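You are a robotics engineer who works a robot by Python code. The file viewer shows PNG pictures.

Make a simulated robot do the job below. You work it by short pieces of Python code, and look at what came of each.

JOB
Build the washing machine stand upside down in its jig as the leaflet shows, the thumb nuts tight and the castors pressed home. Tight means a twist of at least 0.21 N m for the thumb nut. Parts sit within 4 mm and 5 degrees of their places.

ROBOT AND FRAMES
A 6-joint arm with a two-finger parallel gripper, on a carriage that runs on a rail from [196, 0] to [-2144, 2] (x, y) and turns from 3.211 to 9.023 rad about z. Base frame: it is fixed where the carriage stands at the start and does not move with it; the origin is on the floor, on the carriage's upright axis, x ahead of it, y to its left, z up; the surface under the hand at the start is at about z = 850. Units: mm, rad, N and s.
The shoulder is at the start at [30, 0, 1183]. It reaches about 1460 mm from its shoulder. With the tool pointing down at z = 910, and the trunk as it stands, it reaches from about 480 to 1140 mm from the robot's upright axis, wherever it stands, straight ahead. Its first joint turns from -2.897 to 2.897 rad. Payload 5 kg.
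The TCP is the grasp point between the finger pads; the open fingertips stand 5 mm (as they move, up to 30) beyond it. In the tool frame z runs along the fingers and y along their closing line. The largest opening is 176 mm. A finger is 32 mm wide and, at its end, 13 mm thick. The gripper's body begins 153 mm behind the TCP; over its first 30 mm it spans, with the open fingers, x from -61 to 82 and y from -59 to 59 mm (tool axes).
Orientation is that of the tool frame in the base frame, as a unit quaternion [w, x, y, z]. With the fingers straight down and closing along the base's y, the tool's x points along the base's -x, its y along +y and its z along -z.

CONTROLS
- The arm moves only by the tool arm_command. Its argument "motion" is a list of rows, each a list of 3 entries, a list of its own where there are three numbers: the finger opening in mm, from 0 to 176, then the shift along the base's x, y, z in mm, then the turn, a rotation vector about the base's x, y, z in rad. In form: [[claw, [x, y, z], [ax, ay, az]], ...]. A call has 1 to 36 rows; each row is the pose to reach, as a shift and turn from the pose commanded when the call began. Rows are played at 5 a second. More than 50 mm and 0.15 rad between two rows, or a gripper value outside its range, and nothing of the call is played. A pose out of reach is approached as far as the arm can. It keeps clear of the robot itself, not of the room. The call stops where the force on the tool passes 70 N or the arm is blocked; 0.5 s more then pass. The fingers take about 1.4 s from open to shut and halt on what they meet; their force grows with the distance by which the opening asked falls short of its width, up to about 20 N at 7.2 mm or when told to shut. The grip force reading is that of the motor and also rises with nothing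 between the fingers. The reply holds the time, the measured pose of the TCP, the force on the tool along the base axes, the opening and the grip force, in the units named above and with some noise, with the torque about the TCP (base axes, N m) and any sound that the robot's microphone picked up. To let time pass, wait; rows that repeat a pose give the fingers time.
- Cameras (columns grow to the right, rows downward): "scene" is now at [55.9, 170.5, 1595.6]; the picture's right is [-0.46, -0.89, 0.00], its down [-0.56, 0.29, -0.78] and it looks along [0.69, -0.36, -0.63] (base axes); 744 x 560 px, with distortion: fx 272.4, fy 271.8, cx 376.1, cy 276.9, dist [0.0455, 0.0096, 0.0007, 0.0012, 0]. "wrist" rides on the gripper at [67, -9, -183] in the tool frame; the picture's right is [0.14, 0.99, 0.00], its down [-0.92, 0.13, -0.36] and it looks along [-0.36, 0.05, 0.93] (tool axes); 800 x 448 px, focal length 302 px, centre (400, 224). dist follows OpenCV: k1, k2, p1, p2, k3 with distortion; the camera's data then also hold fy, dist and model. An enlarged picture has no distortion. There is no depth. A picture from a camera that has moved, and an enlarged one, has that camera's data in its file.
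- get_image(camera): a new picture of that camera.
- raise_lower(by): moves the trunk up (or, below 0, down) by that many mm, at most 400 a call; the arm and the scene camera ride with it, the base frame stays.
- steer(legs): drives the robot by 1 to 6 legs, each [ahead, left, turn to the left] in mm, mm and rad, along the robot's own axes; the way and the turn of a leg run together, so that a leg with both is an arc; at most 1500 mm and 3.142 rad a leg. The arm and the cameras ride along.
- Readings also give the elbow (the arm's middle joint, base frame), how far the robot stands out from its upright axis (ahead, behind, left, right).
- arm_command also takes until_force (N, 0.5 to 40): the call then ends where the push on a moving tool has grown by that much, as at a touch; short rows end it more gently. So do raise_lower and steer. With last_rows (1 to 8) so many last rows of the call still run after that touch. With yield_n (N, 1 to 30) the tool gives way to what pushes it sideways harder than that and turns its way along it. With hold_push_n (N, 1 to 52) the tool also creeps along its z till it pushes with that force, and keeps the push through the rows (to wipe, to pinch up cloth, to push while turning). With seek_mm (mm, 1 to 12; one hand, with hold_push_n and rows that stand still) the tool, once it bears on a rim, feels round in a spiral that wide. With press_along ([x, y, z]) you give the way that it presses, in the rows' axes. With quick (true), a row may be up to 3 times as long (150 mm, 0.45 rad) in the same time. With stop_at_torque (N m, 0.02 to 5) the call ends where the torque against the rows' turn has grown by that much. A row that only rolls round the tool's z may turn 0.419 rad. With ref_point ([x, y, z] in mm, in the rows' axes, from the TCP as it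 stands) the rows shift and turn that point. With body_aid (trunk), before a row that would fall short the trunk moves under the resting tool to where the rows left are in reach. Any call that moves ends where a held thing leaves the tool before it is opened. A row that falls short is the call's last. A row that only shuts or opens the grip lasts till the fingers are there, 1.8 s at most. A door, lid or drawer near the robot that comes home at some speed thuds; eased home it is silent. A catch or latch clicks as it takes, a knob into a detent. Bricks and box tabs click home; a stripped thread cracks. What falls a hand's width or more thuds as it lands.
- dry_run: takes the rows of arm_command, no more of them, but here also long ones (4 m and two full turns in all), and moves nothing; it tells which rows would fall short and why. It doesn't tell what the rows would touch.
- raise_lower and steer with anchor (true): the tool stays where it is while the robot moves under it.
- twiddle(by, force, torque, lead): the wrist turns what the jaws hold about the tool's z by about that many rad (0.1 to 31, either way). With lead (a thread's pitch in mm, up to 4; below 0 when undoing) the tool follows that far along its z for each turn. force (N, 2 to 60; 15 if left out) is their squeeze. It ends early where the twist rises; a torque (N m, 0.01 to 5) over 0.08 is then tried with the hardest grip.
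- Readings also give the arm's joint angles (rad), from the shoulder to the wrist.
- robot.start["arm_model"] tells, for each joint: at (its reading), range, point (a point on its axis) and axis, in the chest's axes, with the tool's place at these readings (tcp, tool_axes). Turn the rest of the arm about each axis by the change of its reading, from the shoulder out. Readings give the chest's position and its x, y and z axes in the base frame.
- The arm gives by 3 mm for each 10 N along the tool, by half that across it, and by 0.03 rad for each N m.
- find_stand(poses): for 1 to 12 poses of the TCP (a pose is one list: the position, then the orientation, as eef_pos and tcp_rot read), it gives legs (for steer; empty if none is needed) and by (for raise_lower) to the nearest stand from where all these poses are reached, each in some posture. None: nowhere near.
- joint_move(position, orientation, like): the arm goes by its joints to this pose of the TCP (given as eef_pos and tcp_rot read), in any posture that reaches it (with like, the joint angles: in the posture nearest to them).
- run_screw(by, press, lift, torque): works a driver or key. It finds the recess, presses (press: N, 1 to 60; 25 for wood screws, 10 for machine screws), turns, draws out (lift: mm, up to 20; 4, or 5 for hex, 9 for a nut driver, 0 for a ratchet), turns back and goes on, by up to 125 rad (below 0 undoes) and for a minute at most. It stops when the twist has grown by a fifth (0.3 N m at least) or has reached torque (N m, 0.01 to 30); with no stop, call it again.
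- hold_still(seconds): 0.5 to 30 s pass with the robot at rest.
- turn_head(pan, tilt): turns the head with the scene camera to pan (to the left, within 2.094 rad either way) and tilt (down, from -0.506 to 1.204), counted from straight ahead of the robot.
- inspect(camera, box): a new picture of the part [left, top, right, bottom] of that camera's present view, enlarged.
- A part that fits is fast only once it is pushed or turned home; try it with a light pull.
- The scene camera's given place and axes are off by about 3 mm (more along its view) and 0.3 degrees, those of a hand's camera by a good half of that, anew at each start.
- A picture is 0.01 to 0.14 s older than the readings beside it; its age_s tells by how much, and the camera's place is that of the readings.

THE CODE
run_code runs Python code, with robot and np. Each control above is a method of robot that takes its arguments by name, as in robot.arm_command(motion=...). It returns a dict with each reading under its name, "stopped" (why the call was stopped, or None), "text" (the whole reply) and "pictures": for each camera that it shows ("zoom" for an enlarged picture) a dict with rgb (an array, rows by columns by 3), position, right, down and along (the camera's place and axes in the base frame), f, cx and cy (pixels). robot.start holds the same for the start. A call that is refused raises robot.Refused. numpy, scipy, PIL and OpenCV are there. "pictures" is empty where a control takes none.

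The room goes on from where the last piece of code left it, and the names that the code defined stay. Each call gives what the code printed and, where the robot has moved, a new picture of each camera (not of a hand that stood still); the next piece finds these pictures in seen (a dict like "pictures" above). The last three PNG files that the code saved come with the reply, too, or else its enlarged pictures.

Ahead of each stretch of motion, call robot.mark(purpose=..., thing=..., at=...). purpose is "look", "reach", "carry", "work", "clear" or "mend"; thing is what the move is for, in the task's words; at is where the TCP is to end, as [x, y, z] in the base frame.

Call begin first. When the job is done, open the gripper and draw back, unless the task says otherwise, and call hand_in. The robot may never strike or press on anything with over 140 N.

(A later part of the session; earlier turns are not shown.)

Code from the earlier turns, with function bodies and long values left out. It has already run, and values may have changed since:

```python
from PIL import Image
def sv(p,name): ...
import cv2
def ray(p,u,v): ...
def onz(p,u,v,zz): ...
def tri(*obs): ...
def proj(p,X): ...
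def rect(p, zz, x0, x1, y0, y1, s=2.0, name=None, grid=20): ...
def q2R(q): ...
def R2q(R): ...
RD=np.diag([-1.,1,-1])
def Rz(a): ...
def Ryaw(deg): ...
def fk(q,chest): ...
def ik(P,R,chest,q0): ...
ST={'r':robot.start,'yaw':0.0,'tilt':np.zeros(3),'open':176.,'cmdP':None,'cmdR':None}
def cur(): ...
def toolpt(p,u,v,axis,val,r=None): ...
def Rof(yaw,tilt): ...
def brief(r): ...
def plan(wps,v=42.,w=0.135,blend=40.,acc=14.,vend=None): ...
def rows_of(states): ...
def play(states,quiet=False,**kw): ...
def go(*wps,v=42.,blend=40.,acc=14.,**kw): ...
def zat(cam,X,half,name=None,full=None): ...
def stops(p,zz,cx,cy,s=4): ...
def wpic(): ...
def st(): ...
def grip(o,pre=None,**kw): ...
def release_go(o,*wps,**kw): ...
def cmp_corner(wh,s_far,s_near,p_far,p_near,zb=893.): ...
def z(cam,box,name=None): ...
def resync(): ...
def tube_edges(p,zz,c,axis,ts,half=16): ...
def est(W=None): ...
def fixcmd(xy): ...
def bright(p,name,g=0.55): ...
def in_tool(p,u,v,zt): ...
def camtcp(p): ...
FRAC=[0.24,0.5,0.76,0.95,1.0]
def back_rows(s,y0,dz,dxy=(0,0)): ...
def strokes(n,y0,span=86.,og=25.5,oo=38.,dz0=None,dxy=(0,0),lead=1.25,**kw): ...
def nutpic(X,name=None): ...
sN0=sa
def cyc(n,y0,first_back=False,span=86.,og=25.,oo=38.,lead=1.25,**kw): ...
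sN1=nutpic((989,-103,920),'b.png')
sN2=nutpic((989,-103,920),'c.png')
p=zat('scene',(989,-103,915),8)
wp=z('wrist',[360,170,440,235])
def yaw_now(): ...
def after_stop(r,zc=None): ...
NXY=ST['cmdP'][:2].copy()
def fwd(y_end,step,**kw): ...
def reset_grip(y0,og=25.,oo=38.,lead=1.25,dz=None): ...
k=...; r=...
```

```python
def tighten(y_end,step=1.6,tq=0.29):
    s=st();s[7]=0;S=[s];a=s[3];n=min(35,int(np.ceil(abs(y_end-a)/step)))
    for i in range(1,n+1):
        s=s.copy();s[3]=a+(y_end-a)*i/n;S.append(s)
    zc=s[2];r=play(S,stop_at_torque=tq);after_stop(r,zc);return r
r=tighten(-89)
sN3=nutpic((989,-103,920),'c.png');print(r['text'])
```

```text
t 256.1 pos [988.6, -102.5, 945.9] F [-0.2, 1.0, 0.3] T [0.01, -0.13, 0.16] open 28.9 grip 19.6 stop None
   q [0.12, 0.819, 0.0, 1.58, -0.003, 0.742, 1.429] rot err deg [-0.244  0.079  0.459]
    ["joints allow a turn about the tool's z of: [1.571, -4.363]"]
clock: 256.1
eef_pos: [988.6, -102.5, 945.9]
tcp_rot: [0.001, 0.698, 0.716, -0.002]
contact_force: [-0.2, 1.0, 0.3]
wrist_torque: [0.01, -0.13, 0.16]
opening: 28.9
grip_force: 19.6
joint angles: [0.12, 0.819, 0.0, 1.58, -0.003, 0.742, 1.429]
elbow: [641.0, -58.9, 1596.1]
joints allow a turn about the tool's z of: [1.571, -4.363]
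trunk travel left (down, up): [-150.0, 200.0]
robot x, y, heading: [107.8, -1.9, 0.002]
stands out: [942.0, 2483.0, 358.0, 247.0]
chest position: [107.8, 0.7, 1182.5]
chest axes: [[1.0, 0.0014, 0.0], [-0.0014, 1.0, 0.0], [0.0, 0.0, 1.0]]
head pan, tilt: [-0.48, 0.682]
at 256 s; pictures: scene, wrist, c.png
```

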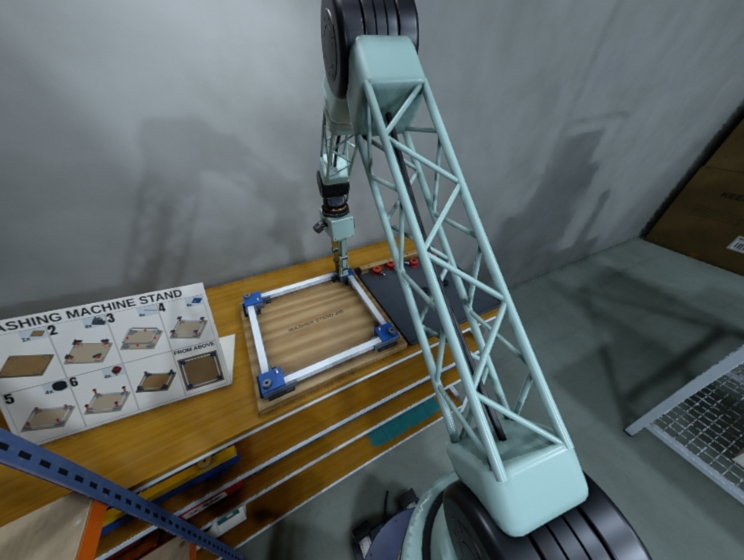

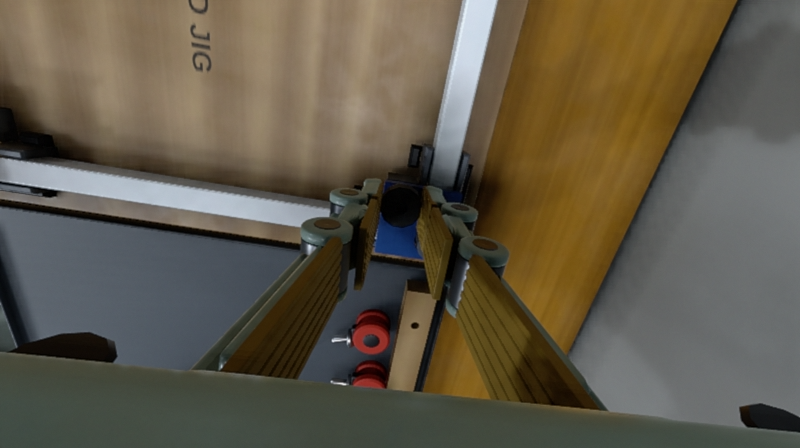

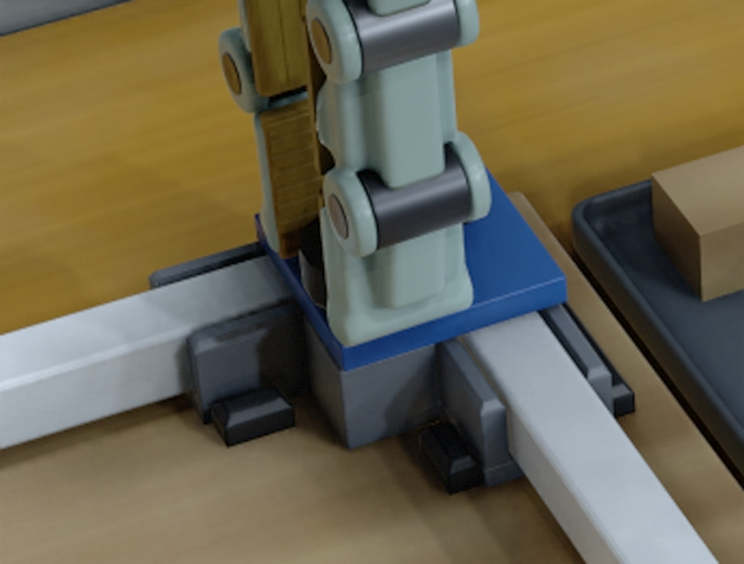

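```python
def tighten(y_end,step=2.6,tq=0.29):
    s=st();S=[];a=s[3]
    if s[7]>0: s[7]=0;S=[s]
    n=min(35,int(np.ceil(abs(y_end-a)/step)))
    for i in range(1,n+1):
        s=s.copy();s[3]=a+(y_end-a)*i/n;S.append(s)
    zc=s[2];r=play(S,stop_at_torque=tq);after_stop(r,zc);return r
r=reset_grip(-2,og=0,dz=0);brief(r)
r=tighten(-88)
sN3=nutpic((989,-103,920),'c.png');print(r['text'])
```

```text
t 258.6 pos [988.3, -102.4, 945.6] F [-0.3, 0.5, 0.7] T [0.08, -0.05, 0.04] open 29.1 grip 19.7 stop None
   q [0.122, 0.817, 0.0, 1.583, 0.002, 0.738, -0.089] rot err deg [ 0.113 -0.117  0.052]
    ["joints allow a turn about the tool's z of: [2.967, -2.793]"]
t 266.5 pos [988.5, -102.2, 945.4] F [0.3, 0.2, 0.0] T [-0.02, -0.01, -0.08] open 29.7 grip 19.6 stop stopped in row 21: the torque grew by the amount asked; the commanded pose is now the measured one
   q [0.119, 0.817, 0.0, 1.585, -0.007, 0.737, 0.794] rot err deg [-0.327 -0.171 36.152]
    ["joints allow a turn about the tool's z of: [2.094, -3.665]", 'stopped in row 21: the torque grew by the amount asked; the commanded pose is now the measured one']
   yaw -51.84851924120916
clock: 266.5
eef_pos: [988.5, -102.2, 945.4]
tcp_rot: [0.003, 0.437, 0.899, -0.001]
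contact_force: [0.3, 0.2, 0.0]
wrist_torque: [-0.02, -0.01, -0.08]
opening: 29.7
grip_force: 19.6
joint angles: [0.119, 0.817, 0.0, 1.585, -0.007, 0.737, 0.794]
elbow: [638.4, -57.0, 1596.0]
joints allow a turn about the tool's z of: [2.094, -3.665]
trunk travel left (down, up): [-150.0, 200.0]
robot x, y, heading: [107.8, -1.9, 0.002]
stands out: [951.0, 2483.0, 358.0, 247.0]
chest position: [107.8, 0.7, 1182.5]
chest axes: [[1.0, 0.0014, 0.0], [-0.0014, 1.0, 0.0], [0.0, 0.0, 1.0]]
head pan, tilt: [-0.48, 0.682]
stopped in row 21: the torque grew by the amount asked; the commanded pose is now the measured one
at 267 s; pictures: scene, wrist, c.png
```

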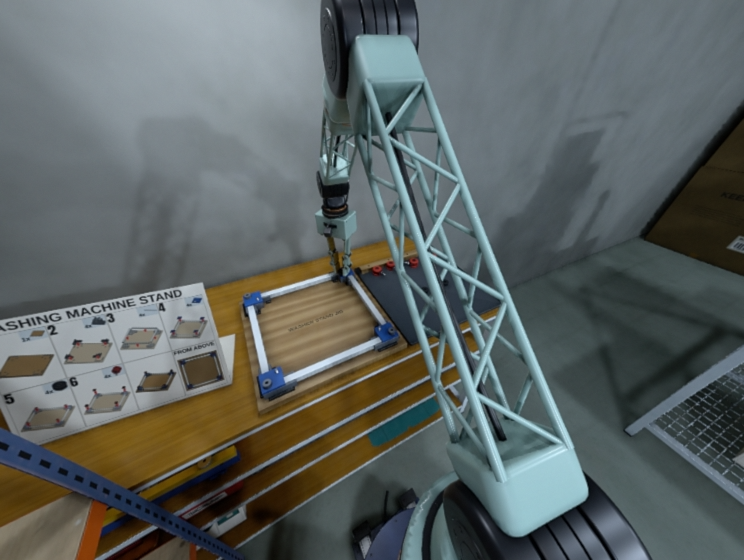

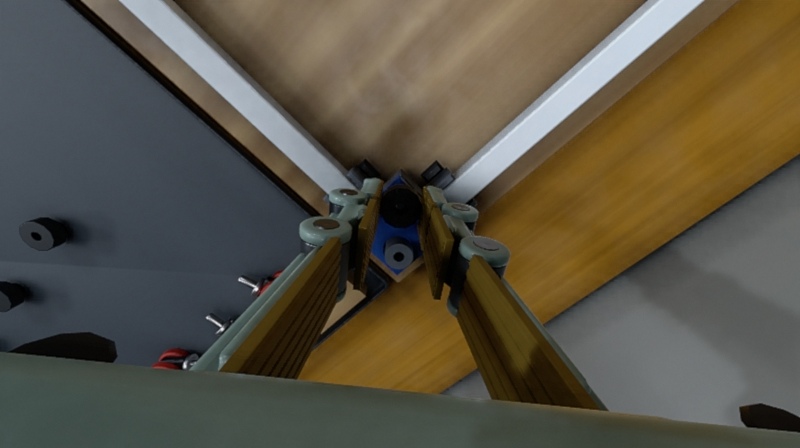

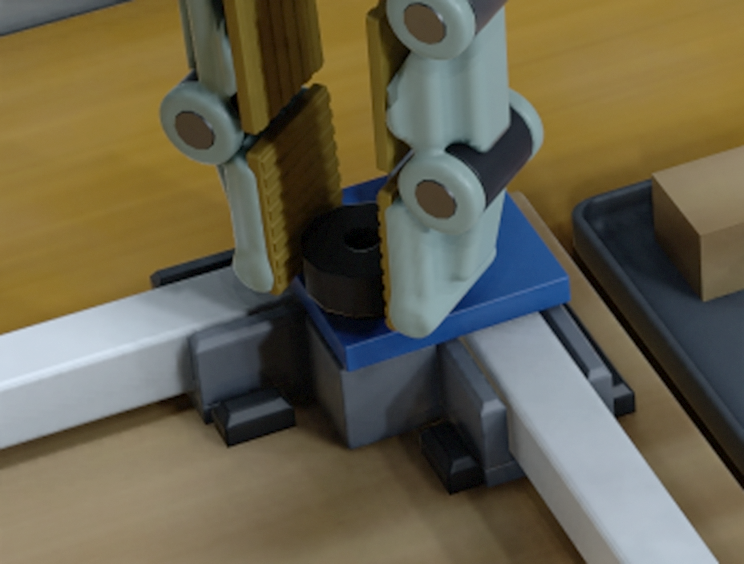

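```python
r=fwd(ST['yaw']-8,2.0,stop_at_torque=0.5)
print([l for l in r['text'].split('\n') if 'sound' in l or 'torque' in l])
```

```text
t 268.3 pos [988.5, -102.2, 945.4] F [0.0, -0.4, 0.6] T [0.01, -0.02, 0.24] open 29.7 grip 19.4 stop None
   q [0.119, 0.817, 0.0, 1.583, -0.007, 0.737, 0.918] rot err deg [-0.37  -0.184  0.771]
    ["joints allow a turn about the tool's z of: [2.094, -3.84]"]
['wrist_torque: [0.01, -0.02, 0.24]']
at 268 s; pictures: scene, wrist
```

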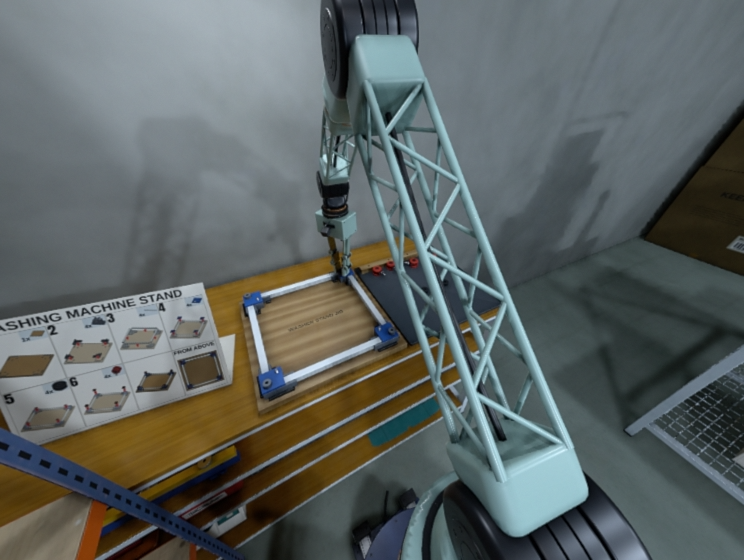

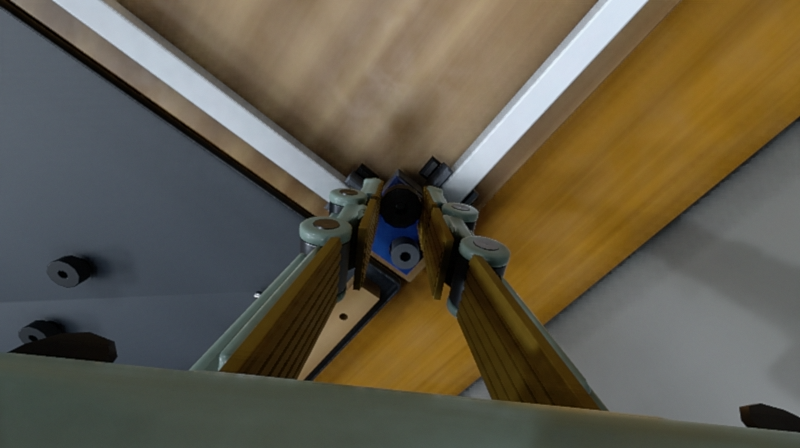

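```python
r=fwd(ST['yaw']-20,3.0,stop_at_torque=0.2)
print([l for l in r['text'].split('\n') if 'sound' in l or 'torque' in l])
wp=z('wrist',[330,150,480,260]);bright(wp,'a.png');nutpic((989,-103,920),'c.png');
```

```text
t 270.0 pos [988.7, -102.9, 945.5] F [-3.2, 0.8, -0.2] T [0.05, 0.11, 0.15] open 29.7 grip 19.6 stop None
   q [0.12, 0.82, 0.0, 1.578, -0.007, 0.747, 1.274] rot err deg [-0.176  0.147  0.311]
    ["joints allow a turn about the tool's z of: [1.745, -4.189]"]
['wrist_torque: [0.05, 0.11, 0.15]']
at 270 s; pictures: scene, wrist, a.png, c.png
```

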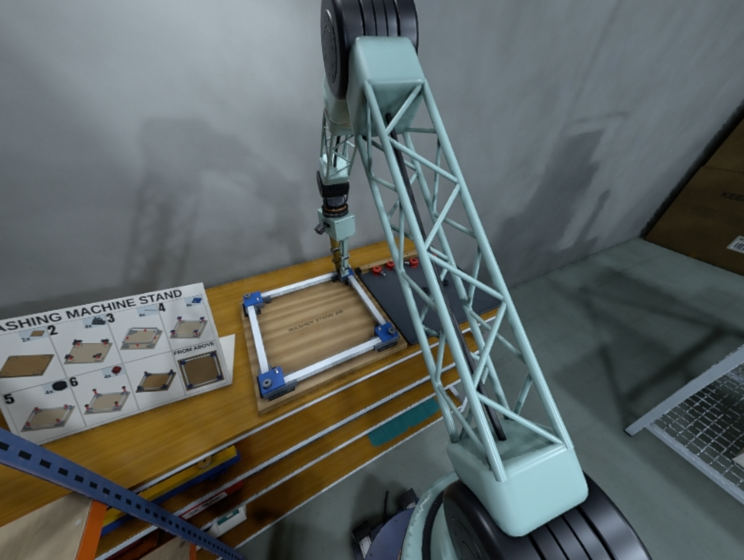

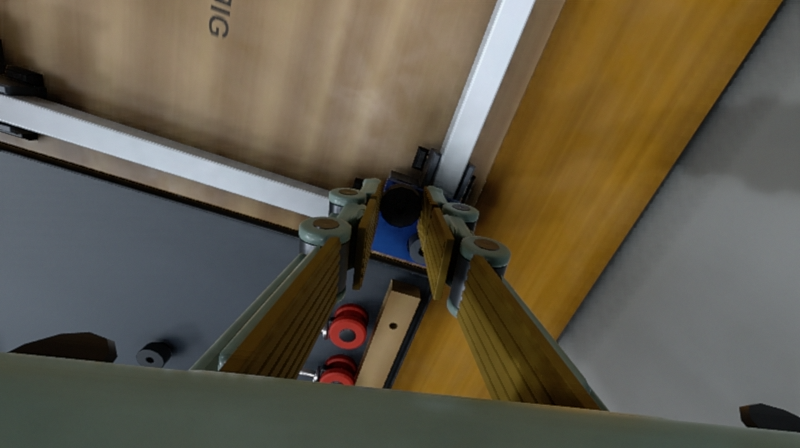

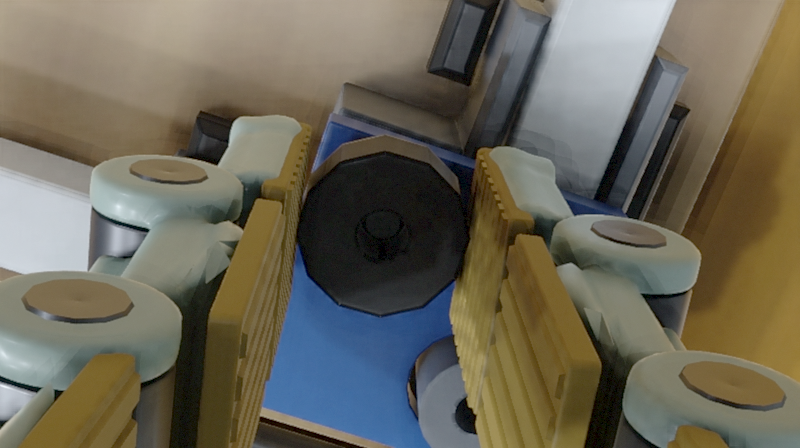

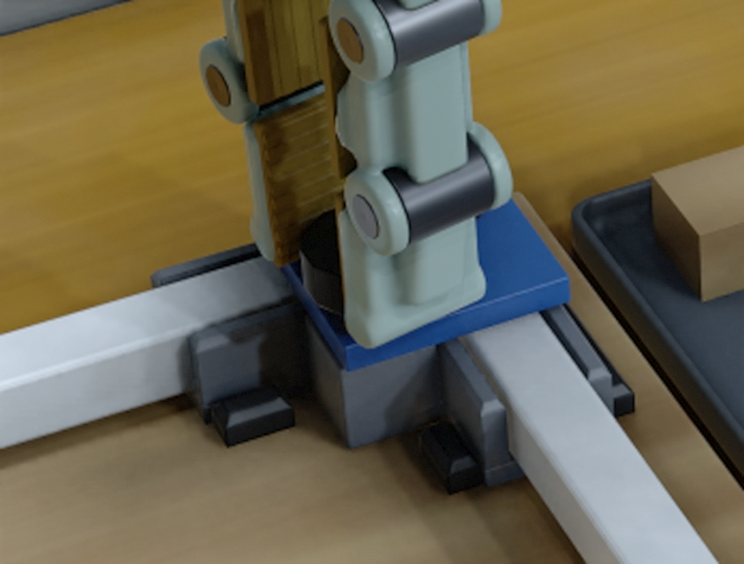

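```python
y0=ST['yaw']
r=fwd(-89,1.0,stop_at_torque=0.17)
print(y0,ST['yaw'],[l for l in r['text'].split('\n') if 'sound' in l or 'torque' in l])
```

```text
t 272.2 pos [988.3, -102.5, 945.4] F [-0.5, 0.0, 0.4] T [-0.01, -0.01, 0.03] open 28.9 grip 19.3 stop None
   q [0.119, 0.819, 0.0, 1.58, -0.01, 0.744, 1.438] rot err deg [-0.324 -0.003  0.297]
    ["joints allow a turn about the tool's z of: [1.571, -4.363]"]
-79.84851924120916 -89.0 ['wrist_torque: [-0.01, -0.01, 0.03]']
at 272 s; pictures: scene, wrist
```

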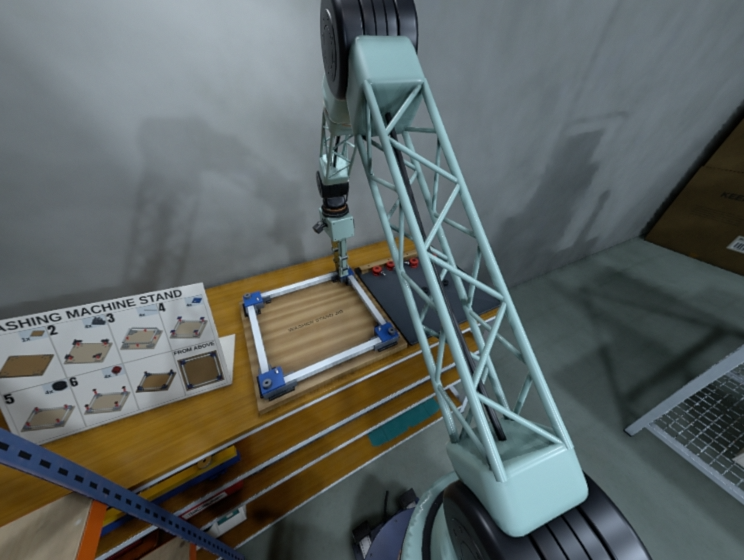

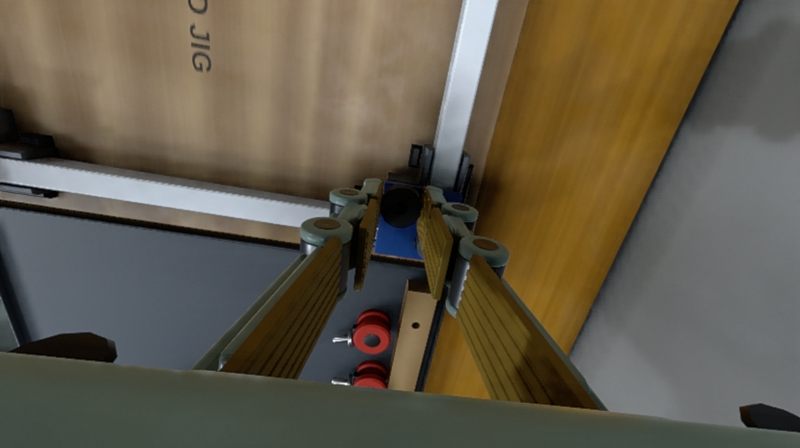

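```python
r=reset_grip(-57,og=0,dz=0);brief(r)
w_a=z('wrist',[360,170,440,235]);bright(w_a,'a.png',.45)
y0=ST['yaw']
r=fwd(-72,0.8,stop_at_torque=0.26)
w_b=z('wrist',[360,170,440,235]);bright(w_b,'b.png',.45)
print(y0,ST['yaw'],[l for l in r['text'].split('\n') if 'sound' in l or 'torque' in l])
```

```text
t 274.7 pos [988.5, -101.1, 944.2] F [-0.3, 0.0, 0.6] T [0.03, 0.0, 0.06] open 28.9 grip 19.9 stop None
   q [0.119, 0.817, 0.0, 1.583, -0.009, 0.738, 0.878] rot err deg [-0.357  0.063  0.282]
    ["joints allow a turn about the tool's z of: [2.094, -3.84]"]
t 275.8 pos [988.4, -101.2, 944.2] F [0.1, 0.7, -0.3] T [0.01, 0.01, 0.01] open 28.9 grip 19.7 stop stopped in row 3: the torque grew by the amount asked; the commanded pose is now the measured one
   q [0.119, 0.817, 0.0, 1.585, -0.007, 0.737, 0.901] rot err deg [-0.389 -0.144 13.946]
    ["joints allow a turn about the tool's z of: [2.094, -3.84]", 'stopped in row 3: the torque grew by the amount asked; the commanded pose is now the measured one']
   yaw -58.05341176227371
-57.0 -58.05341176227371 ['wrist_torque: [0.01, 0.01, 0.01]', 'stopped in row 3: the torque grew by the amount asked; the commanded pose is now the measured one']
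at 276 s; pictures: scene, wrist, a.png, b.png
```

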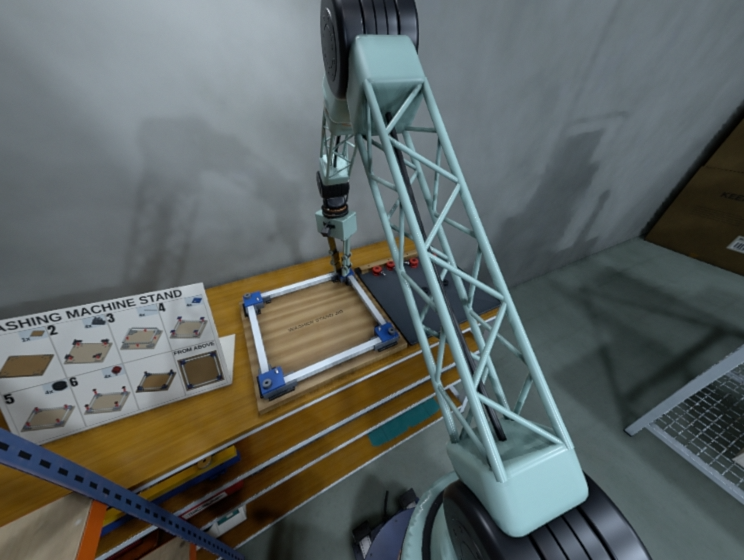

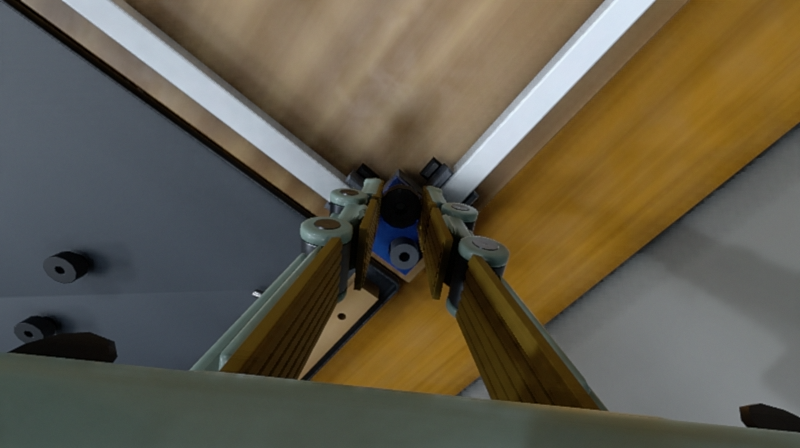

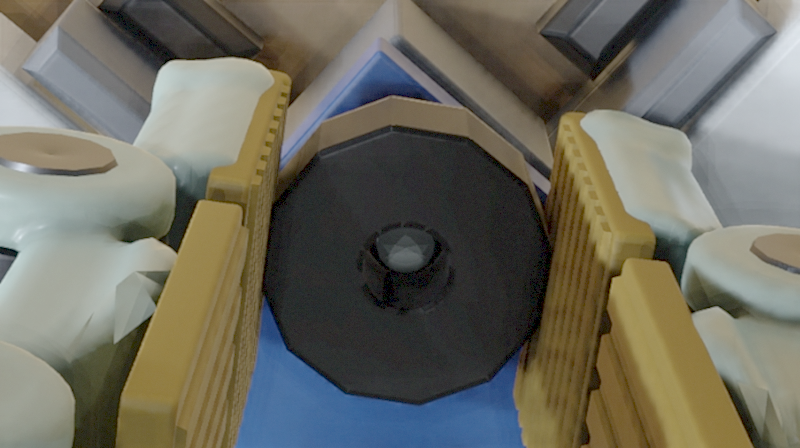

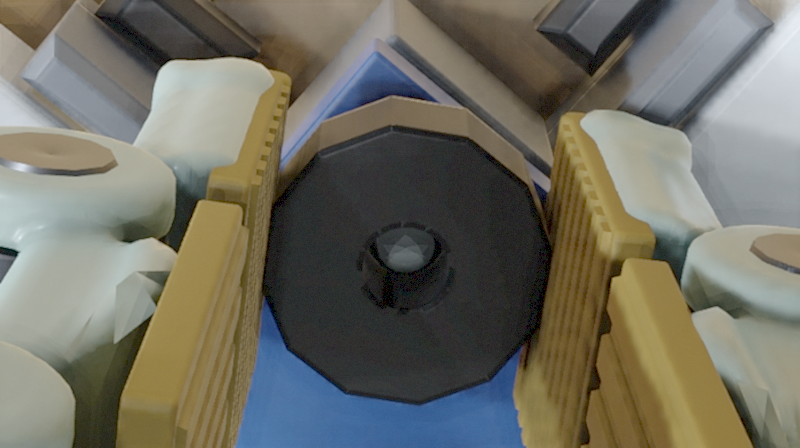

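```python
robot.mark(purpose='reach',thing='thumb nut 2',at=[790.5,-373.5,892])
ST['cmdP']=np.array([988.5,-101.8,est()[2]]);ST['cmdR']=cur()[1]
r=release_go(42,dict(d=(0,0,26),b=12,v=20),dict(p=(790.5,-373.5,955),yaw=15,b=25),dict(p=(790.5,-373.5,894),v=14))
wp=z('wrist',[330,150,480,260]);bright(wp,'a.png');e=est();print(e)
nutpic((989,-103,920),'c.png');
```

```text
t 279.6 pos [789.4, -371.4, 894.5] F [0.4, -0.4, -0.1] T [0.04, 0.04, 0.01] open 42.1 grip 0.0 stop None
   q [0.52, 0.77, 0.0, 1.868, -0.009, 0.504, -0.777] rot err deg [-0.144  0.212  0.288]
    ["joints allow a turn about the tool's z of: [3.665, -2.094]"]
[ 789.689 -372.057  894.653]
at 280 s; pictures: scene, wrist, a.png, c.png
```

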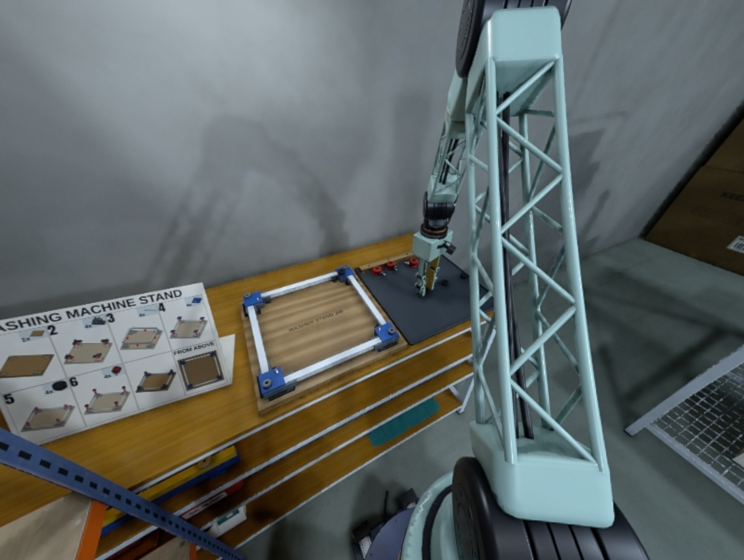

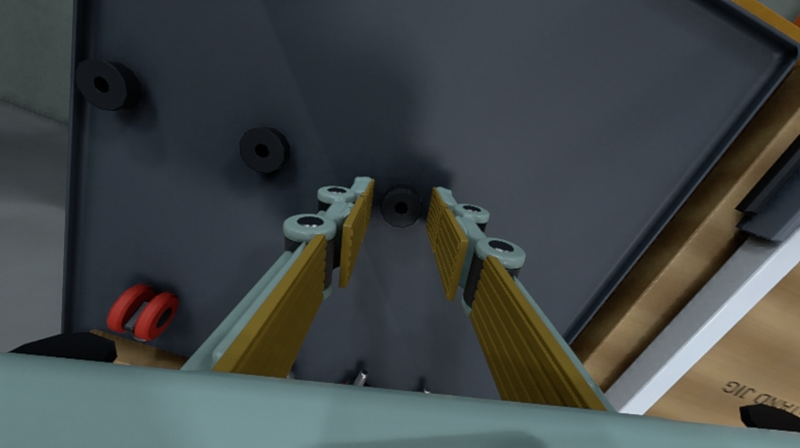

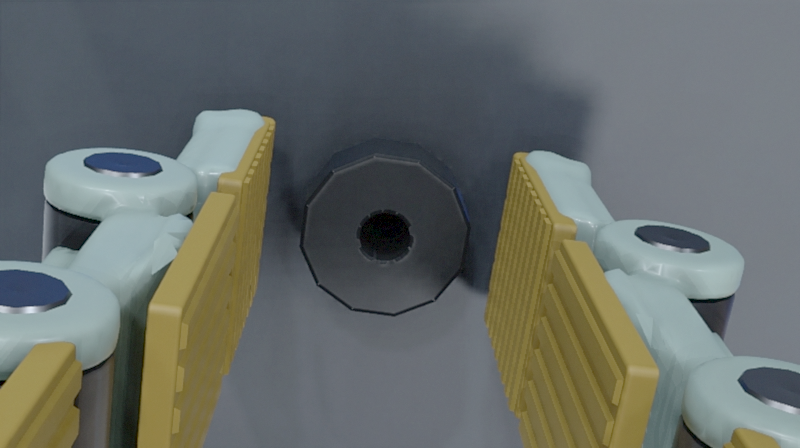

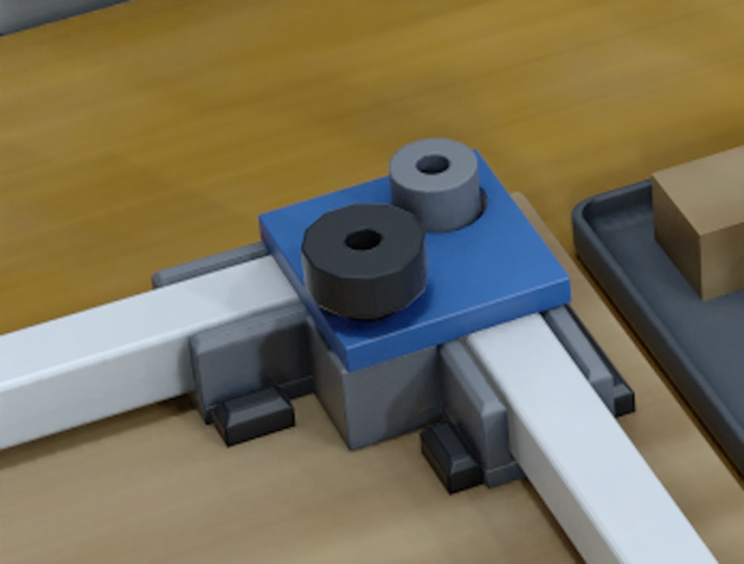

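```python
print(in_tool(wp,385,235,21.7))
r=grip(0,pre=[dict(d=(0,0.2,-2.2),o=36)]);e0=est();print(e0)
if 25<r['opening']<31:
    robot.mark(purpose='carry',thing='thumb nut 2',at=[665.5,-102,950])
    r=go(dict(d=(0,0,12),b=3,v=5),dict(d=(0,0,72),b=25,v=22),dict(p=(666,-102,980),yaw=89,b=12),dict(p=(666,-102,962),v=10),acc=8)
    wp=z('wrist',[330,150,480,260]);bright(wp,'a.png');sa=nutpic((665,-102,920),'b.png');e=est();print(e)
```

```text
[ 0.508  1.144 21.7  ]
t 280.3 pos [790.0, -372.3, 892.5] F [0.4, 0.9, 2.1] T [0.08, 0.01, 0.0] open 28.7 grip 19.8 stop None
   q [0.52, 0.773, 0.0, 1.868, -0.007, 0.503, -0.78] rot err deg [-0.144  0.212  0.288]
    ["joints allow a turn about the tool's z of: [3.665, -2.094]"]
[ 790.639 -372.557  892.253]
t 284.5 pos [665.8, -102.4, 961.7] F [-0.1, 0.1, -1.1] T [0.01, -0.01, 0.02] open 28.7 grip 19.9 stop None
   q [0.192, 0.504, 0.0, 2.33, 0.007, 0.312, -1.754] rot err deg [0.083 0.242 0.19 ]
    ["joints allow a turn about the tool's z of: [4.712, -1.222]"]
[ 666.137 -102.058  962.516]
at 285 s; pictures: scene, wrist, a.png, b.png
```

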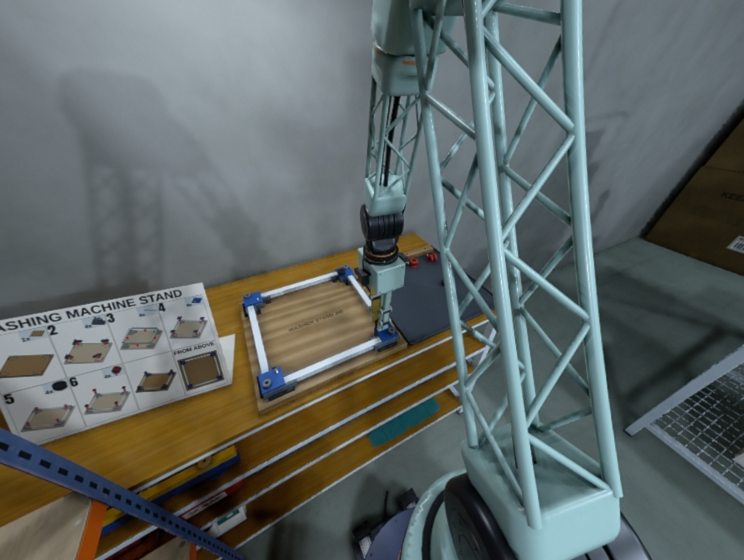

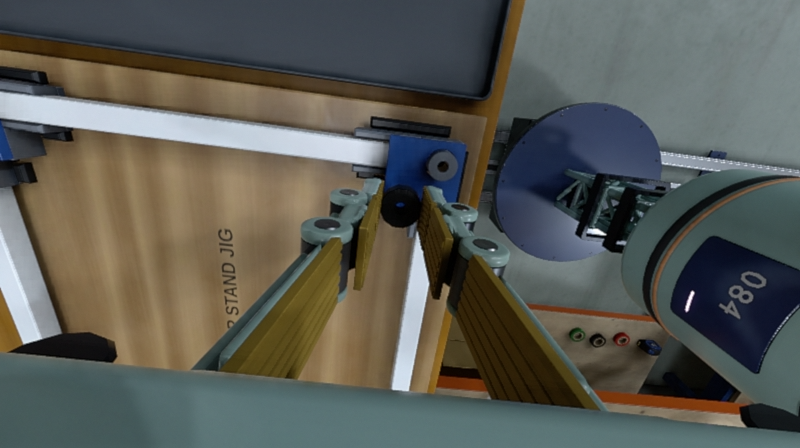

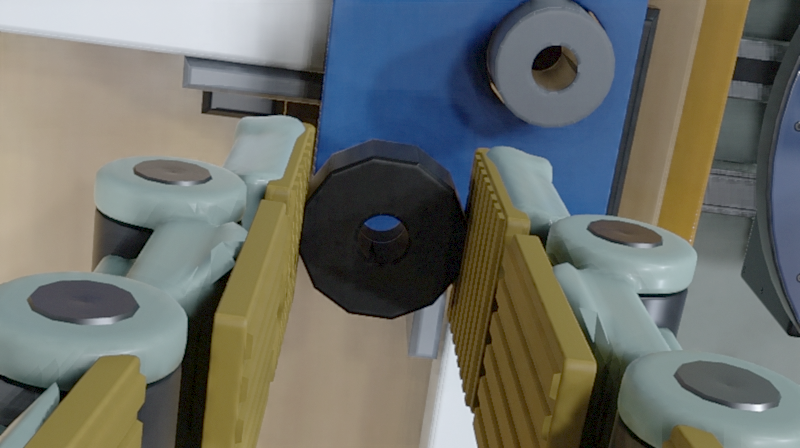

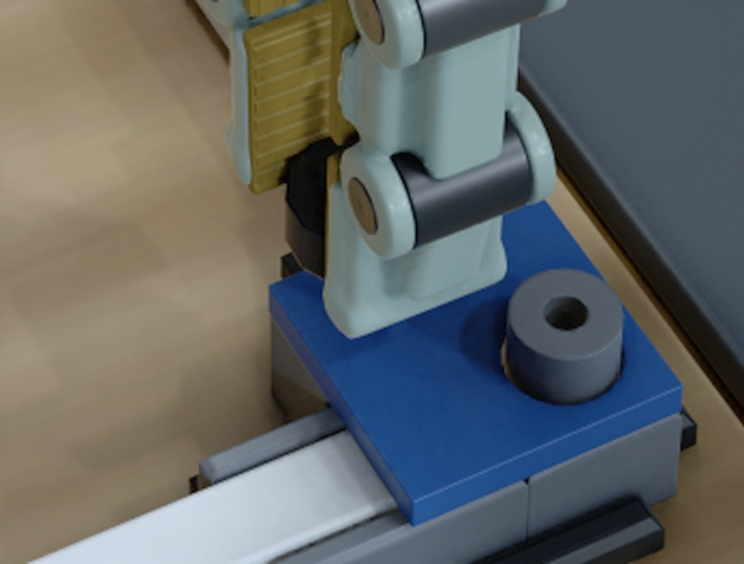

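```python
def nut_offset(wp,nuv,buv,diag,depth=18.7):
    e=est();zc=camtcp(wp)[2]
    n=onz(wp,*nuv,zc-depth);b=onz(wp,*buv,920.3+zc-e[2]);s=b[:2]+28.8*np.array(diag)
    print('nut',n,'boss',b,'stud',s,'shift',s-n[:2]);return s-n[:2]
d=nut_offset(wp,(382,238),(555,68),(1,1))
print('plate edge',onz(wp,316,150,908.3),onz(wp,332,0,908.3))
if np.linalg.norm(d)<3:
    xy=ST['cmdP'][:2]+d
    r=go(dict(p=(*xy,960),b=1,v=2),dict(p=(*xy,944)),v=2.5,until_force=4)
    wp=z('wrist',[330,150,480,260]);bright(wp,'a.png');sa=nutpic((665,-102,920),'b.png');e=est();print(e)
```

```text
nut [ 666.294 -102.491  944.634] boss [ 637.874 -131.12   921.117] stud [ 666.674 -102.32 ] shift [0.38  0.171]
plate edge [ 679.936 -107.1    908.3  ] [ 679.974 -136.458  908.3  ]
t 286.4 pos [666.6, -102.1, 950.2] F [-0.6, -0.4, 0.3] T [-0.01, 0.01, -0.01] open 28.7 grip 19.4 stop stopped in row 7: the force on the tool changed by as much as was asked; the commanded pose now lies on the row's line, as far along as the tool got
   q [0.192, 0.524, 0.0, 2.334, 0.005, 0.288, -1.754] rot err deg [0.083 0.242 0.19 ]
    ["joints allow a turn about the tool's z of: [4.712, -1.222]", "stopped in row 7: the force on the tool changed by as much as was asked; the commanded pose now lies on the row's line, as far along as the tool got"]
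[ 666.487 -102.008  951.216]
at 286 s; pictures: scene, wrist, a.png, b.png
```

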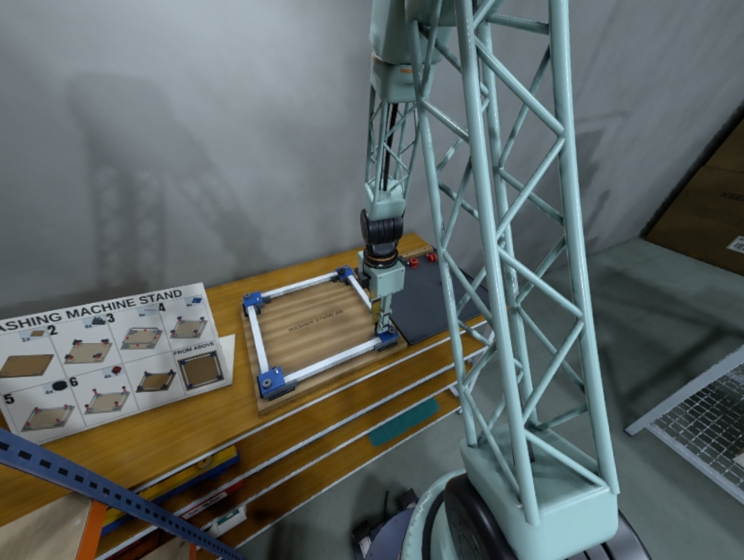

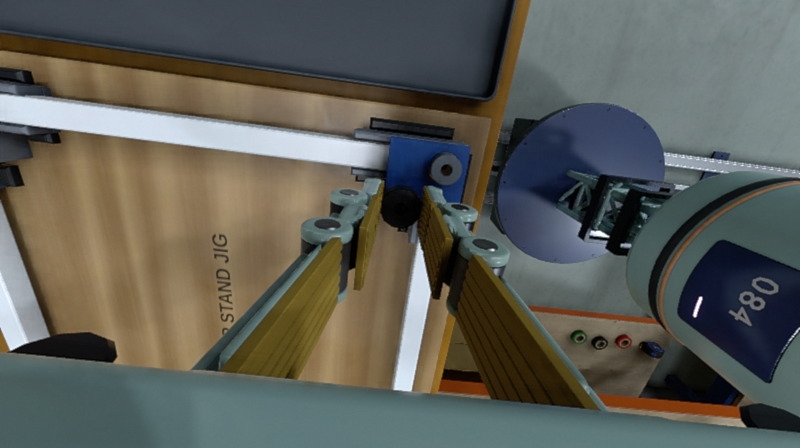

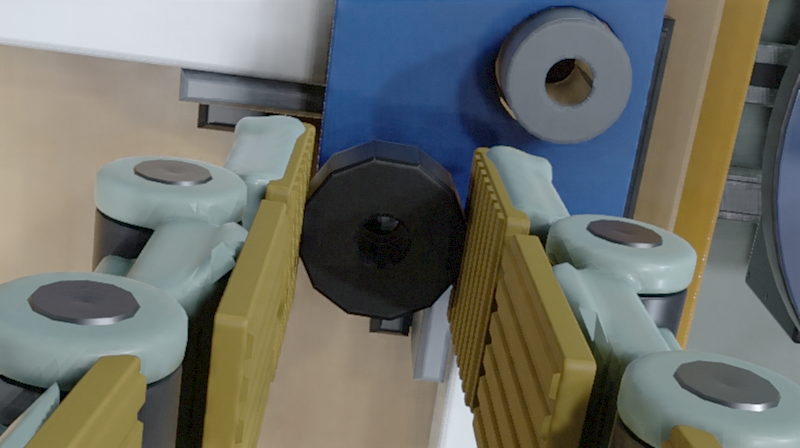

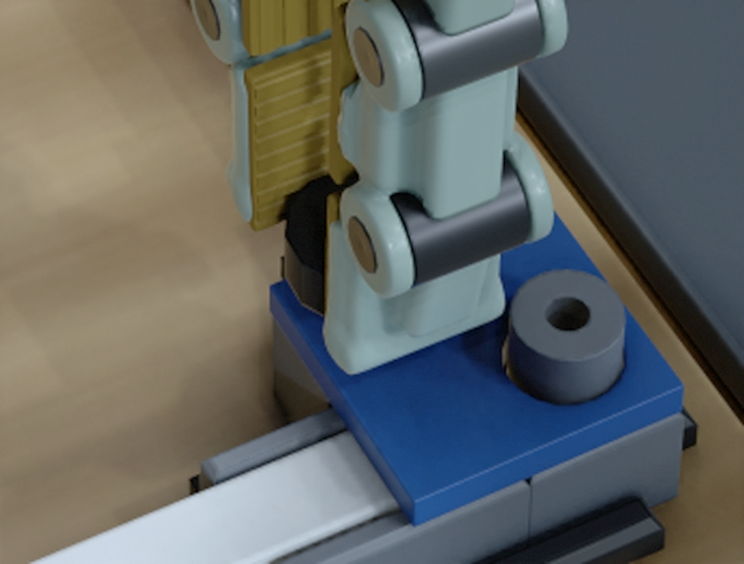

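```python
def run_strokes(n,y0,first=False,span=88.,og=25.,oo=38.,lead=1.25,**kw):
    s=st();S=[]
    for i in range(n):
        if first and i==0:
            s=s.copy();s[2]-=0.6;S.append(s)
        else:
            s=s.copy();s[7]=oo;S.append(s);S+=back_rows(s,y0,-lead*span/360);s=S[-1].copy();s[7]=og;S.append(s)
        for f in FRAC:
            s=s.copy();s[3]=y0-span*f;S.append(s)
    zc=s[2];r=play(S,**kw);after_stop(r,zc);return r
fixcmd(xy);NXY=xy.copy();print(ST['cmdP'])
robot.mark(purpose='work',thing='thumb nut 2',at=[666,-102,945])
sN0=sa
r=run_strokes(3,89,first=True,stop_at_torque=0.2)
sN1=nutpic((665,-102,920),'a.png')
if not r['stopped']:
    r=run_strokes(3,89,stop_at_torque=0.2)
    sN2=nutpic((665,-102,920),'b.png');print(est())
```

```text
[ 666.38  -101.829  951.216]
t 295.4 pos [666.5, -102.3, 948.5] F [0.8, -0.3, 1.0] T [0.01, 0.01, 0.01] open 29.3 grip 9.9 stop None
   q [0.194, 0.525, 0.0, 2.337, 0.005, 0.279, -0.222] rot err deg [0.115 0.001 0.49 ]
    ["joints allow a turn about the tool's z of: [3.142, -2.793]"]
t 306.2 pos [666.0, -101.5, 948.3] F [-0.3, 0.2, -0.2] T [0.03, 0.0, 0.03] open 30.1 grip 11.1 stop None
   q [0.192, 0.527, 0.0, 2.335, -0.002, 0.281, -0.209] rot err deg [-0.116  0.114  0.26 ]
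    ["joints allow a turn about the tool's z of: [3.142, -2.793]"]
[ 666.112 -102.049  948.574]
at 306 s; pictures: scene, wrist, a.png, b.png
```

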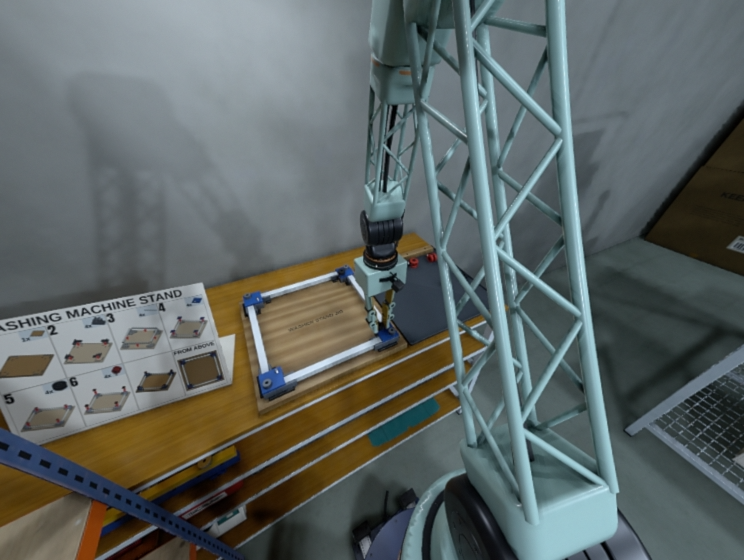

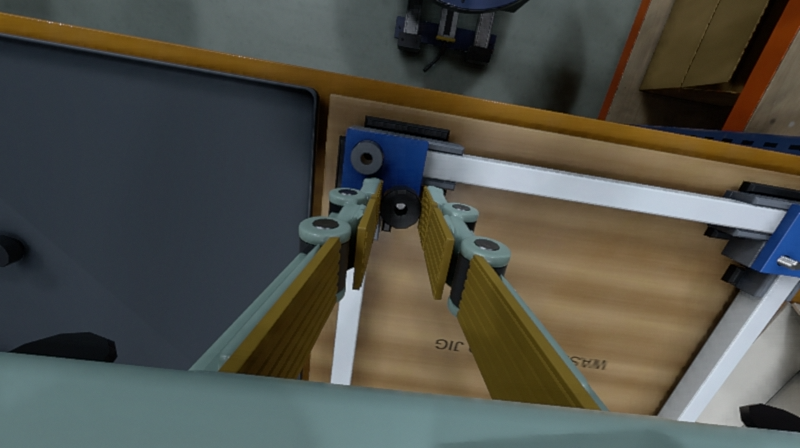

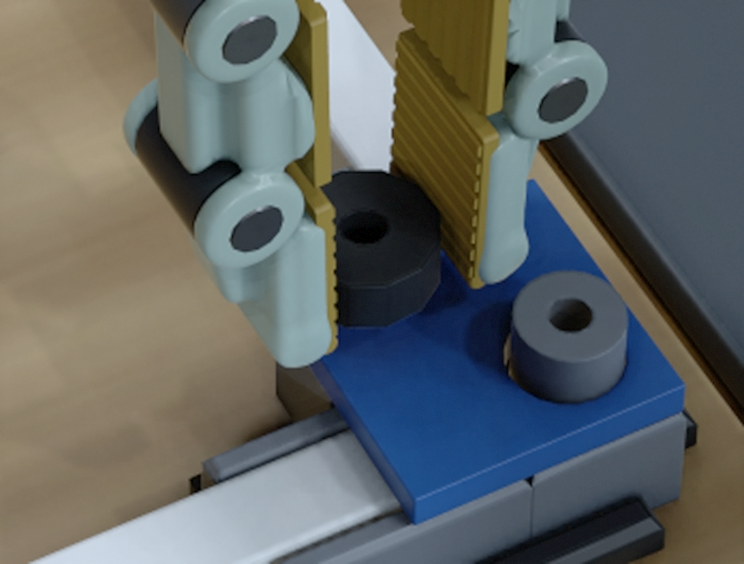

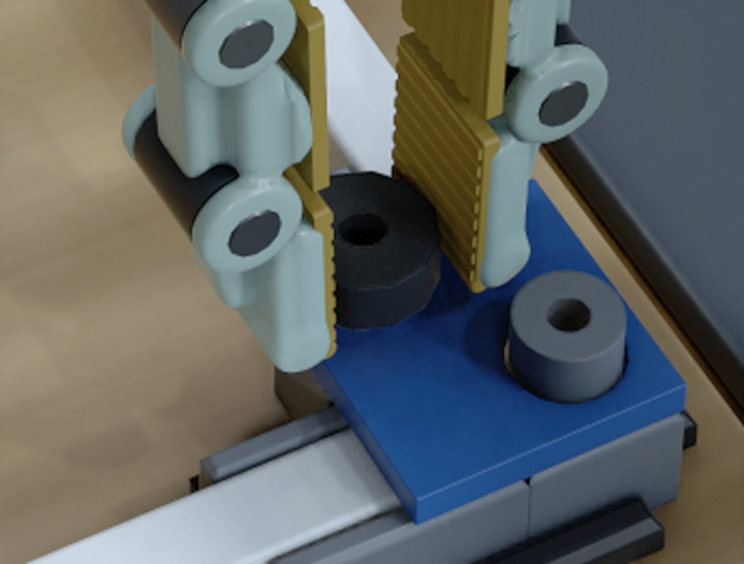

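```python
def finish_nut(y0,X,nfast=3,maxslow=6):
    for k in range(nfast):
        r=run_strokes(3,y0,stop_at_torque=0.2)
        if r['stopped']: break
    for k in range(maxslow):
        r=reset_grip(y0,og=0)
        print('   regrip: open',r['opening'],'Tz',r['wrist_torque'][2])
        r=fwd(y0-88,7.5,stop_at_torque=0.29)
        if r['stopped']: break
    nutpic(X,'b.png');wp=z('wrist',[360,170,440,235]);bright(wp,'a.png',.45)
    return r
r=finish_nut(89,(665,-102,920),maxslow=4)
```

```text
t 317.8 pos [666.2, -102.1, 947.1] F [-0.3, 0.2, 0.1] T [-0.04, -0.15, 0.0] open 30.1 grip 11.5 stop None
   q [0.194, 0.529, 0.0, 2.335, 0.007, 0.279, -0.222] rot err deg [0.114 0.116 0.375]
    ["joints allow a turn about the tool's z of: [3.142, -2.793]"]
t 329.4 pos [666.2, -101.9, 947.2] F [-0.3, 0.6, 0.5] T [0.0, 0.01, 0.01] open 29.7 grip 11.5 stop None
   q [0.194, 0.529, 0.0, 2.34, 0.007, 0.271, -0.22] rot err deg [ 0.001 -0.115  0.26 ]
    ["joints allow a turn about the tool's z of: [3.142, -2.793]"]
t 341.5 pos [666.2, -101.3, 946.2] F [-0.1, 0.4, 0.6] T [0.0, -0.04, -0.03] open 29.3 grip 10.2 stop None
   q [0.192, 0.532, 0.0, 2.335, -0.003, 0.279, -0.213] rot err deg [-0.003  0.344  0.375]
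    ["joints allow a turn about the tool's z of: [3.142, -2.793]"]
   regrip: open 28.9 Tz -0.01
t 347.2 pos [666.0, -101.2, 945.7] F [-1.9, 2.0, 0.9] T [0.02, 0.05, 0.08] open 28.1 grip 19.6 stop None
   q [0.19, 0.534, 0.0, 2.335, -0.01, 0.276, -0.202] rot err deg [-0.001  0.115  0.26 ]
    ["joints allow a turn about the tool's z of: [3.142, -2.793]"]
   regrip: open 27.9 Tz 0.03
t 353.8 pos [666.3, -101.3, 944.9] F [-1.0, 0.2, -0.2] T [-0.01, 0.02, 0.17] open 27.9 grip 19.5 stop None
   q [0.19, 0.534, 0.0, 2.337, -0.009, 0.272, -0.208] rot err deg [-0.002  0.229  0.49 ]
    ["joints allow a turn about the tool's z of: [3.142, -2.793]"]
   regrip: open 28.5 Tz 0.05
t 358.2 pos [666.1, -102.3, 944.4] F [1.5, 1.2, 0.2] T [0.02, 0.0, 0.1] open 27.9 grip 19.5 stop stopped in row 4: the torque grew by the amount asked; the commanded pose is now the measured one
   q [0.192, 0.534, 0.0, 2.339, -0.002, 0.267, -1.37] rot err deg [-0.12  -0.122 66.571]
    ["joints allow a turn about the tool's z of: [4.363, -1.571]", 'stopped in row 4: the torque grew by the amount asked; the commanded pose is now the measured one']
   yaw 67.57089965173454
at 358 s; pictures: scene, wrist, b.png, a.png
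```

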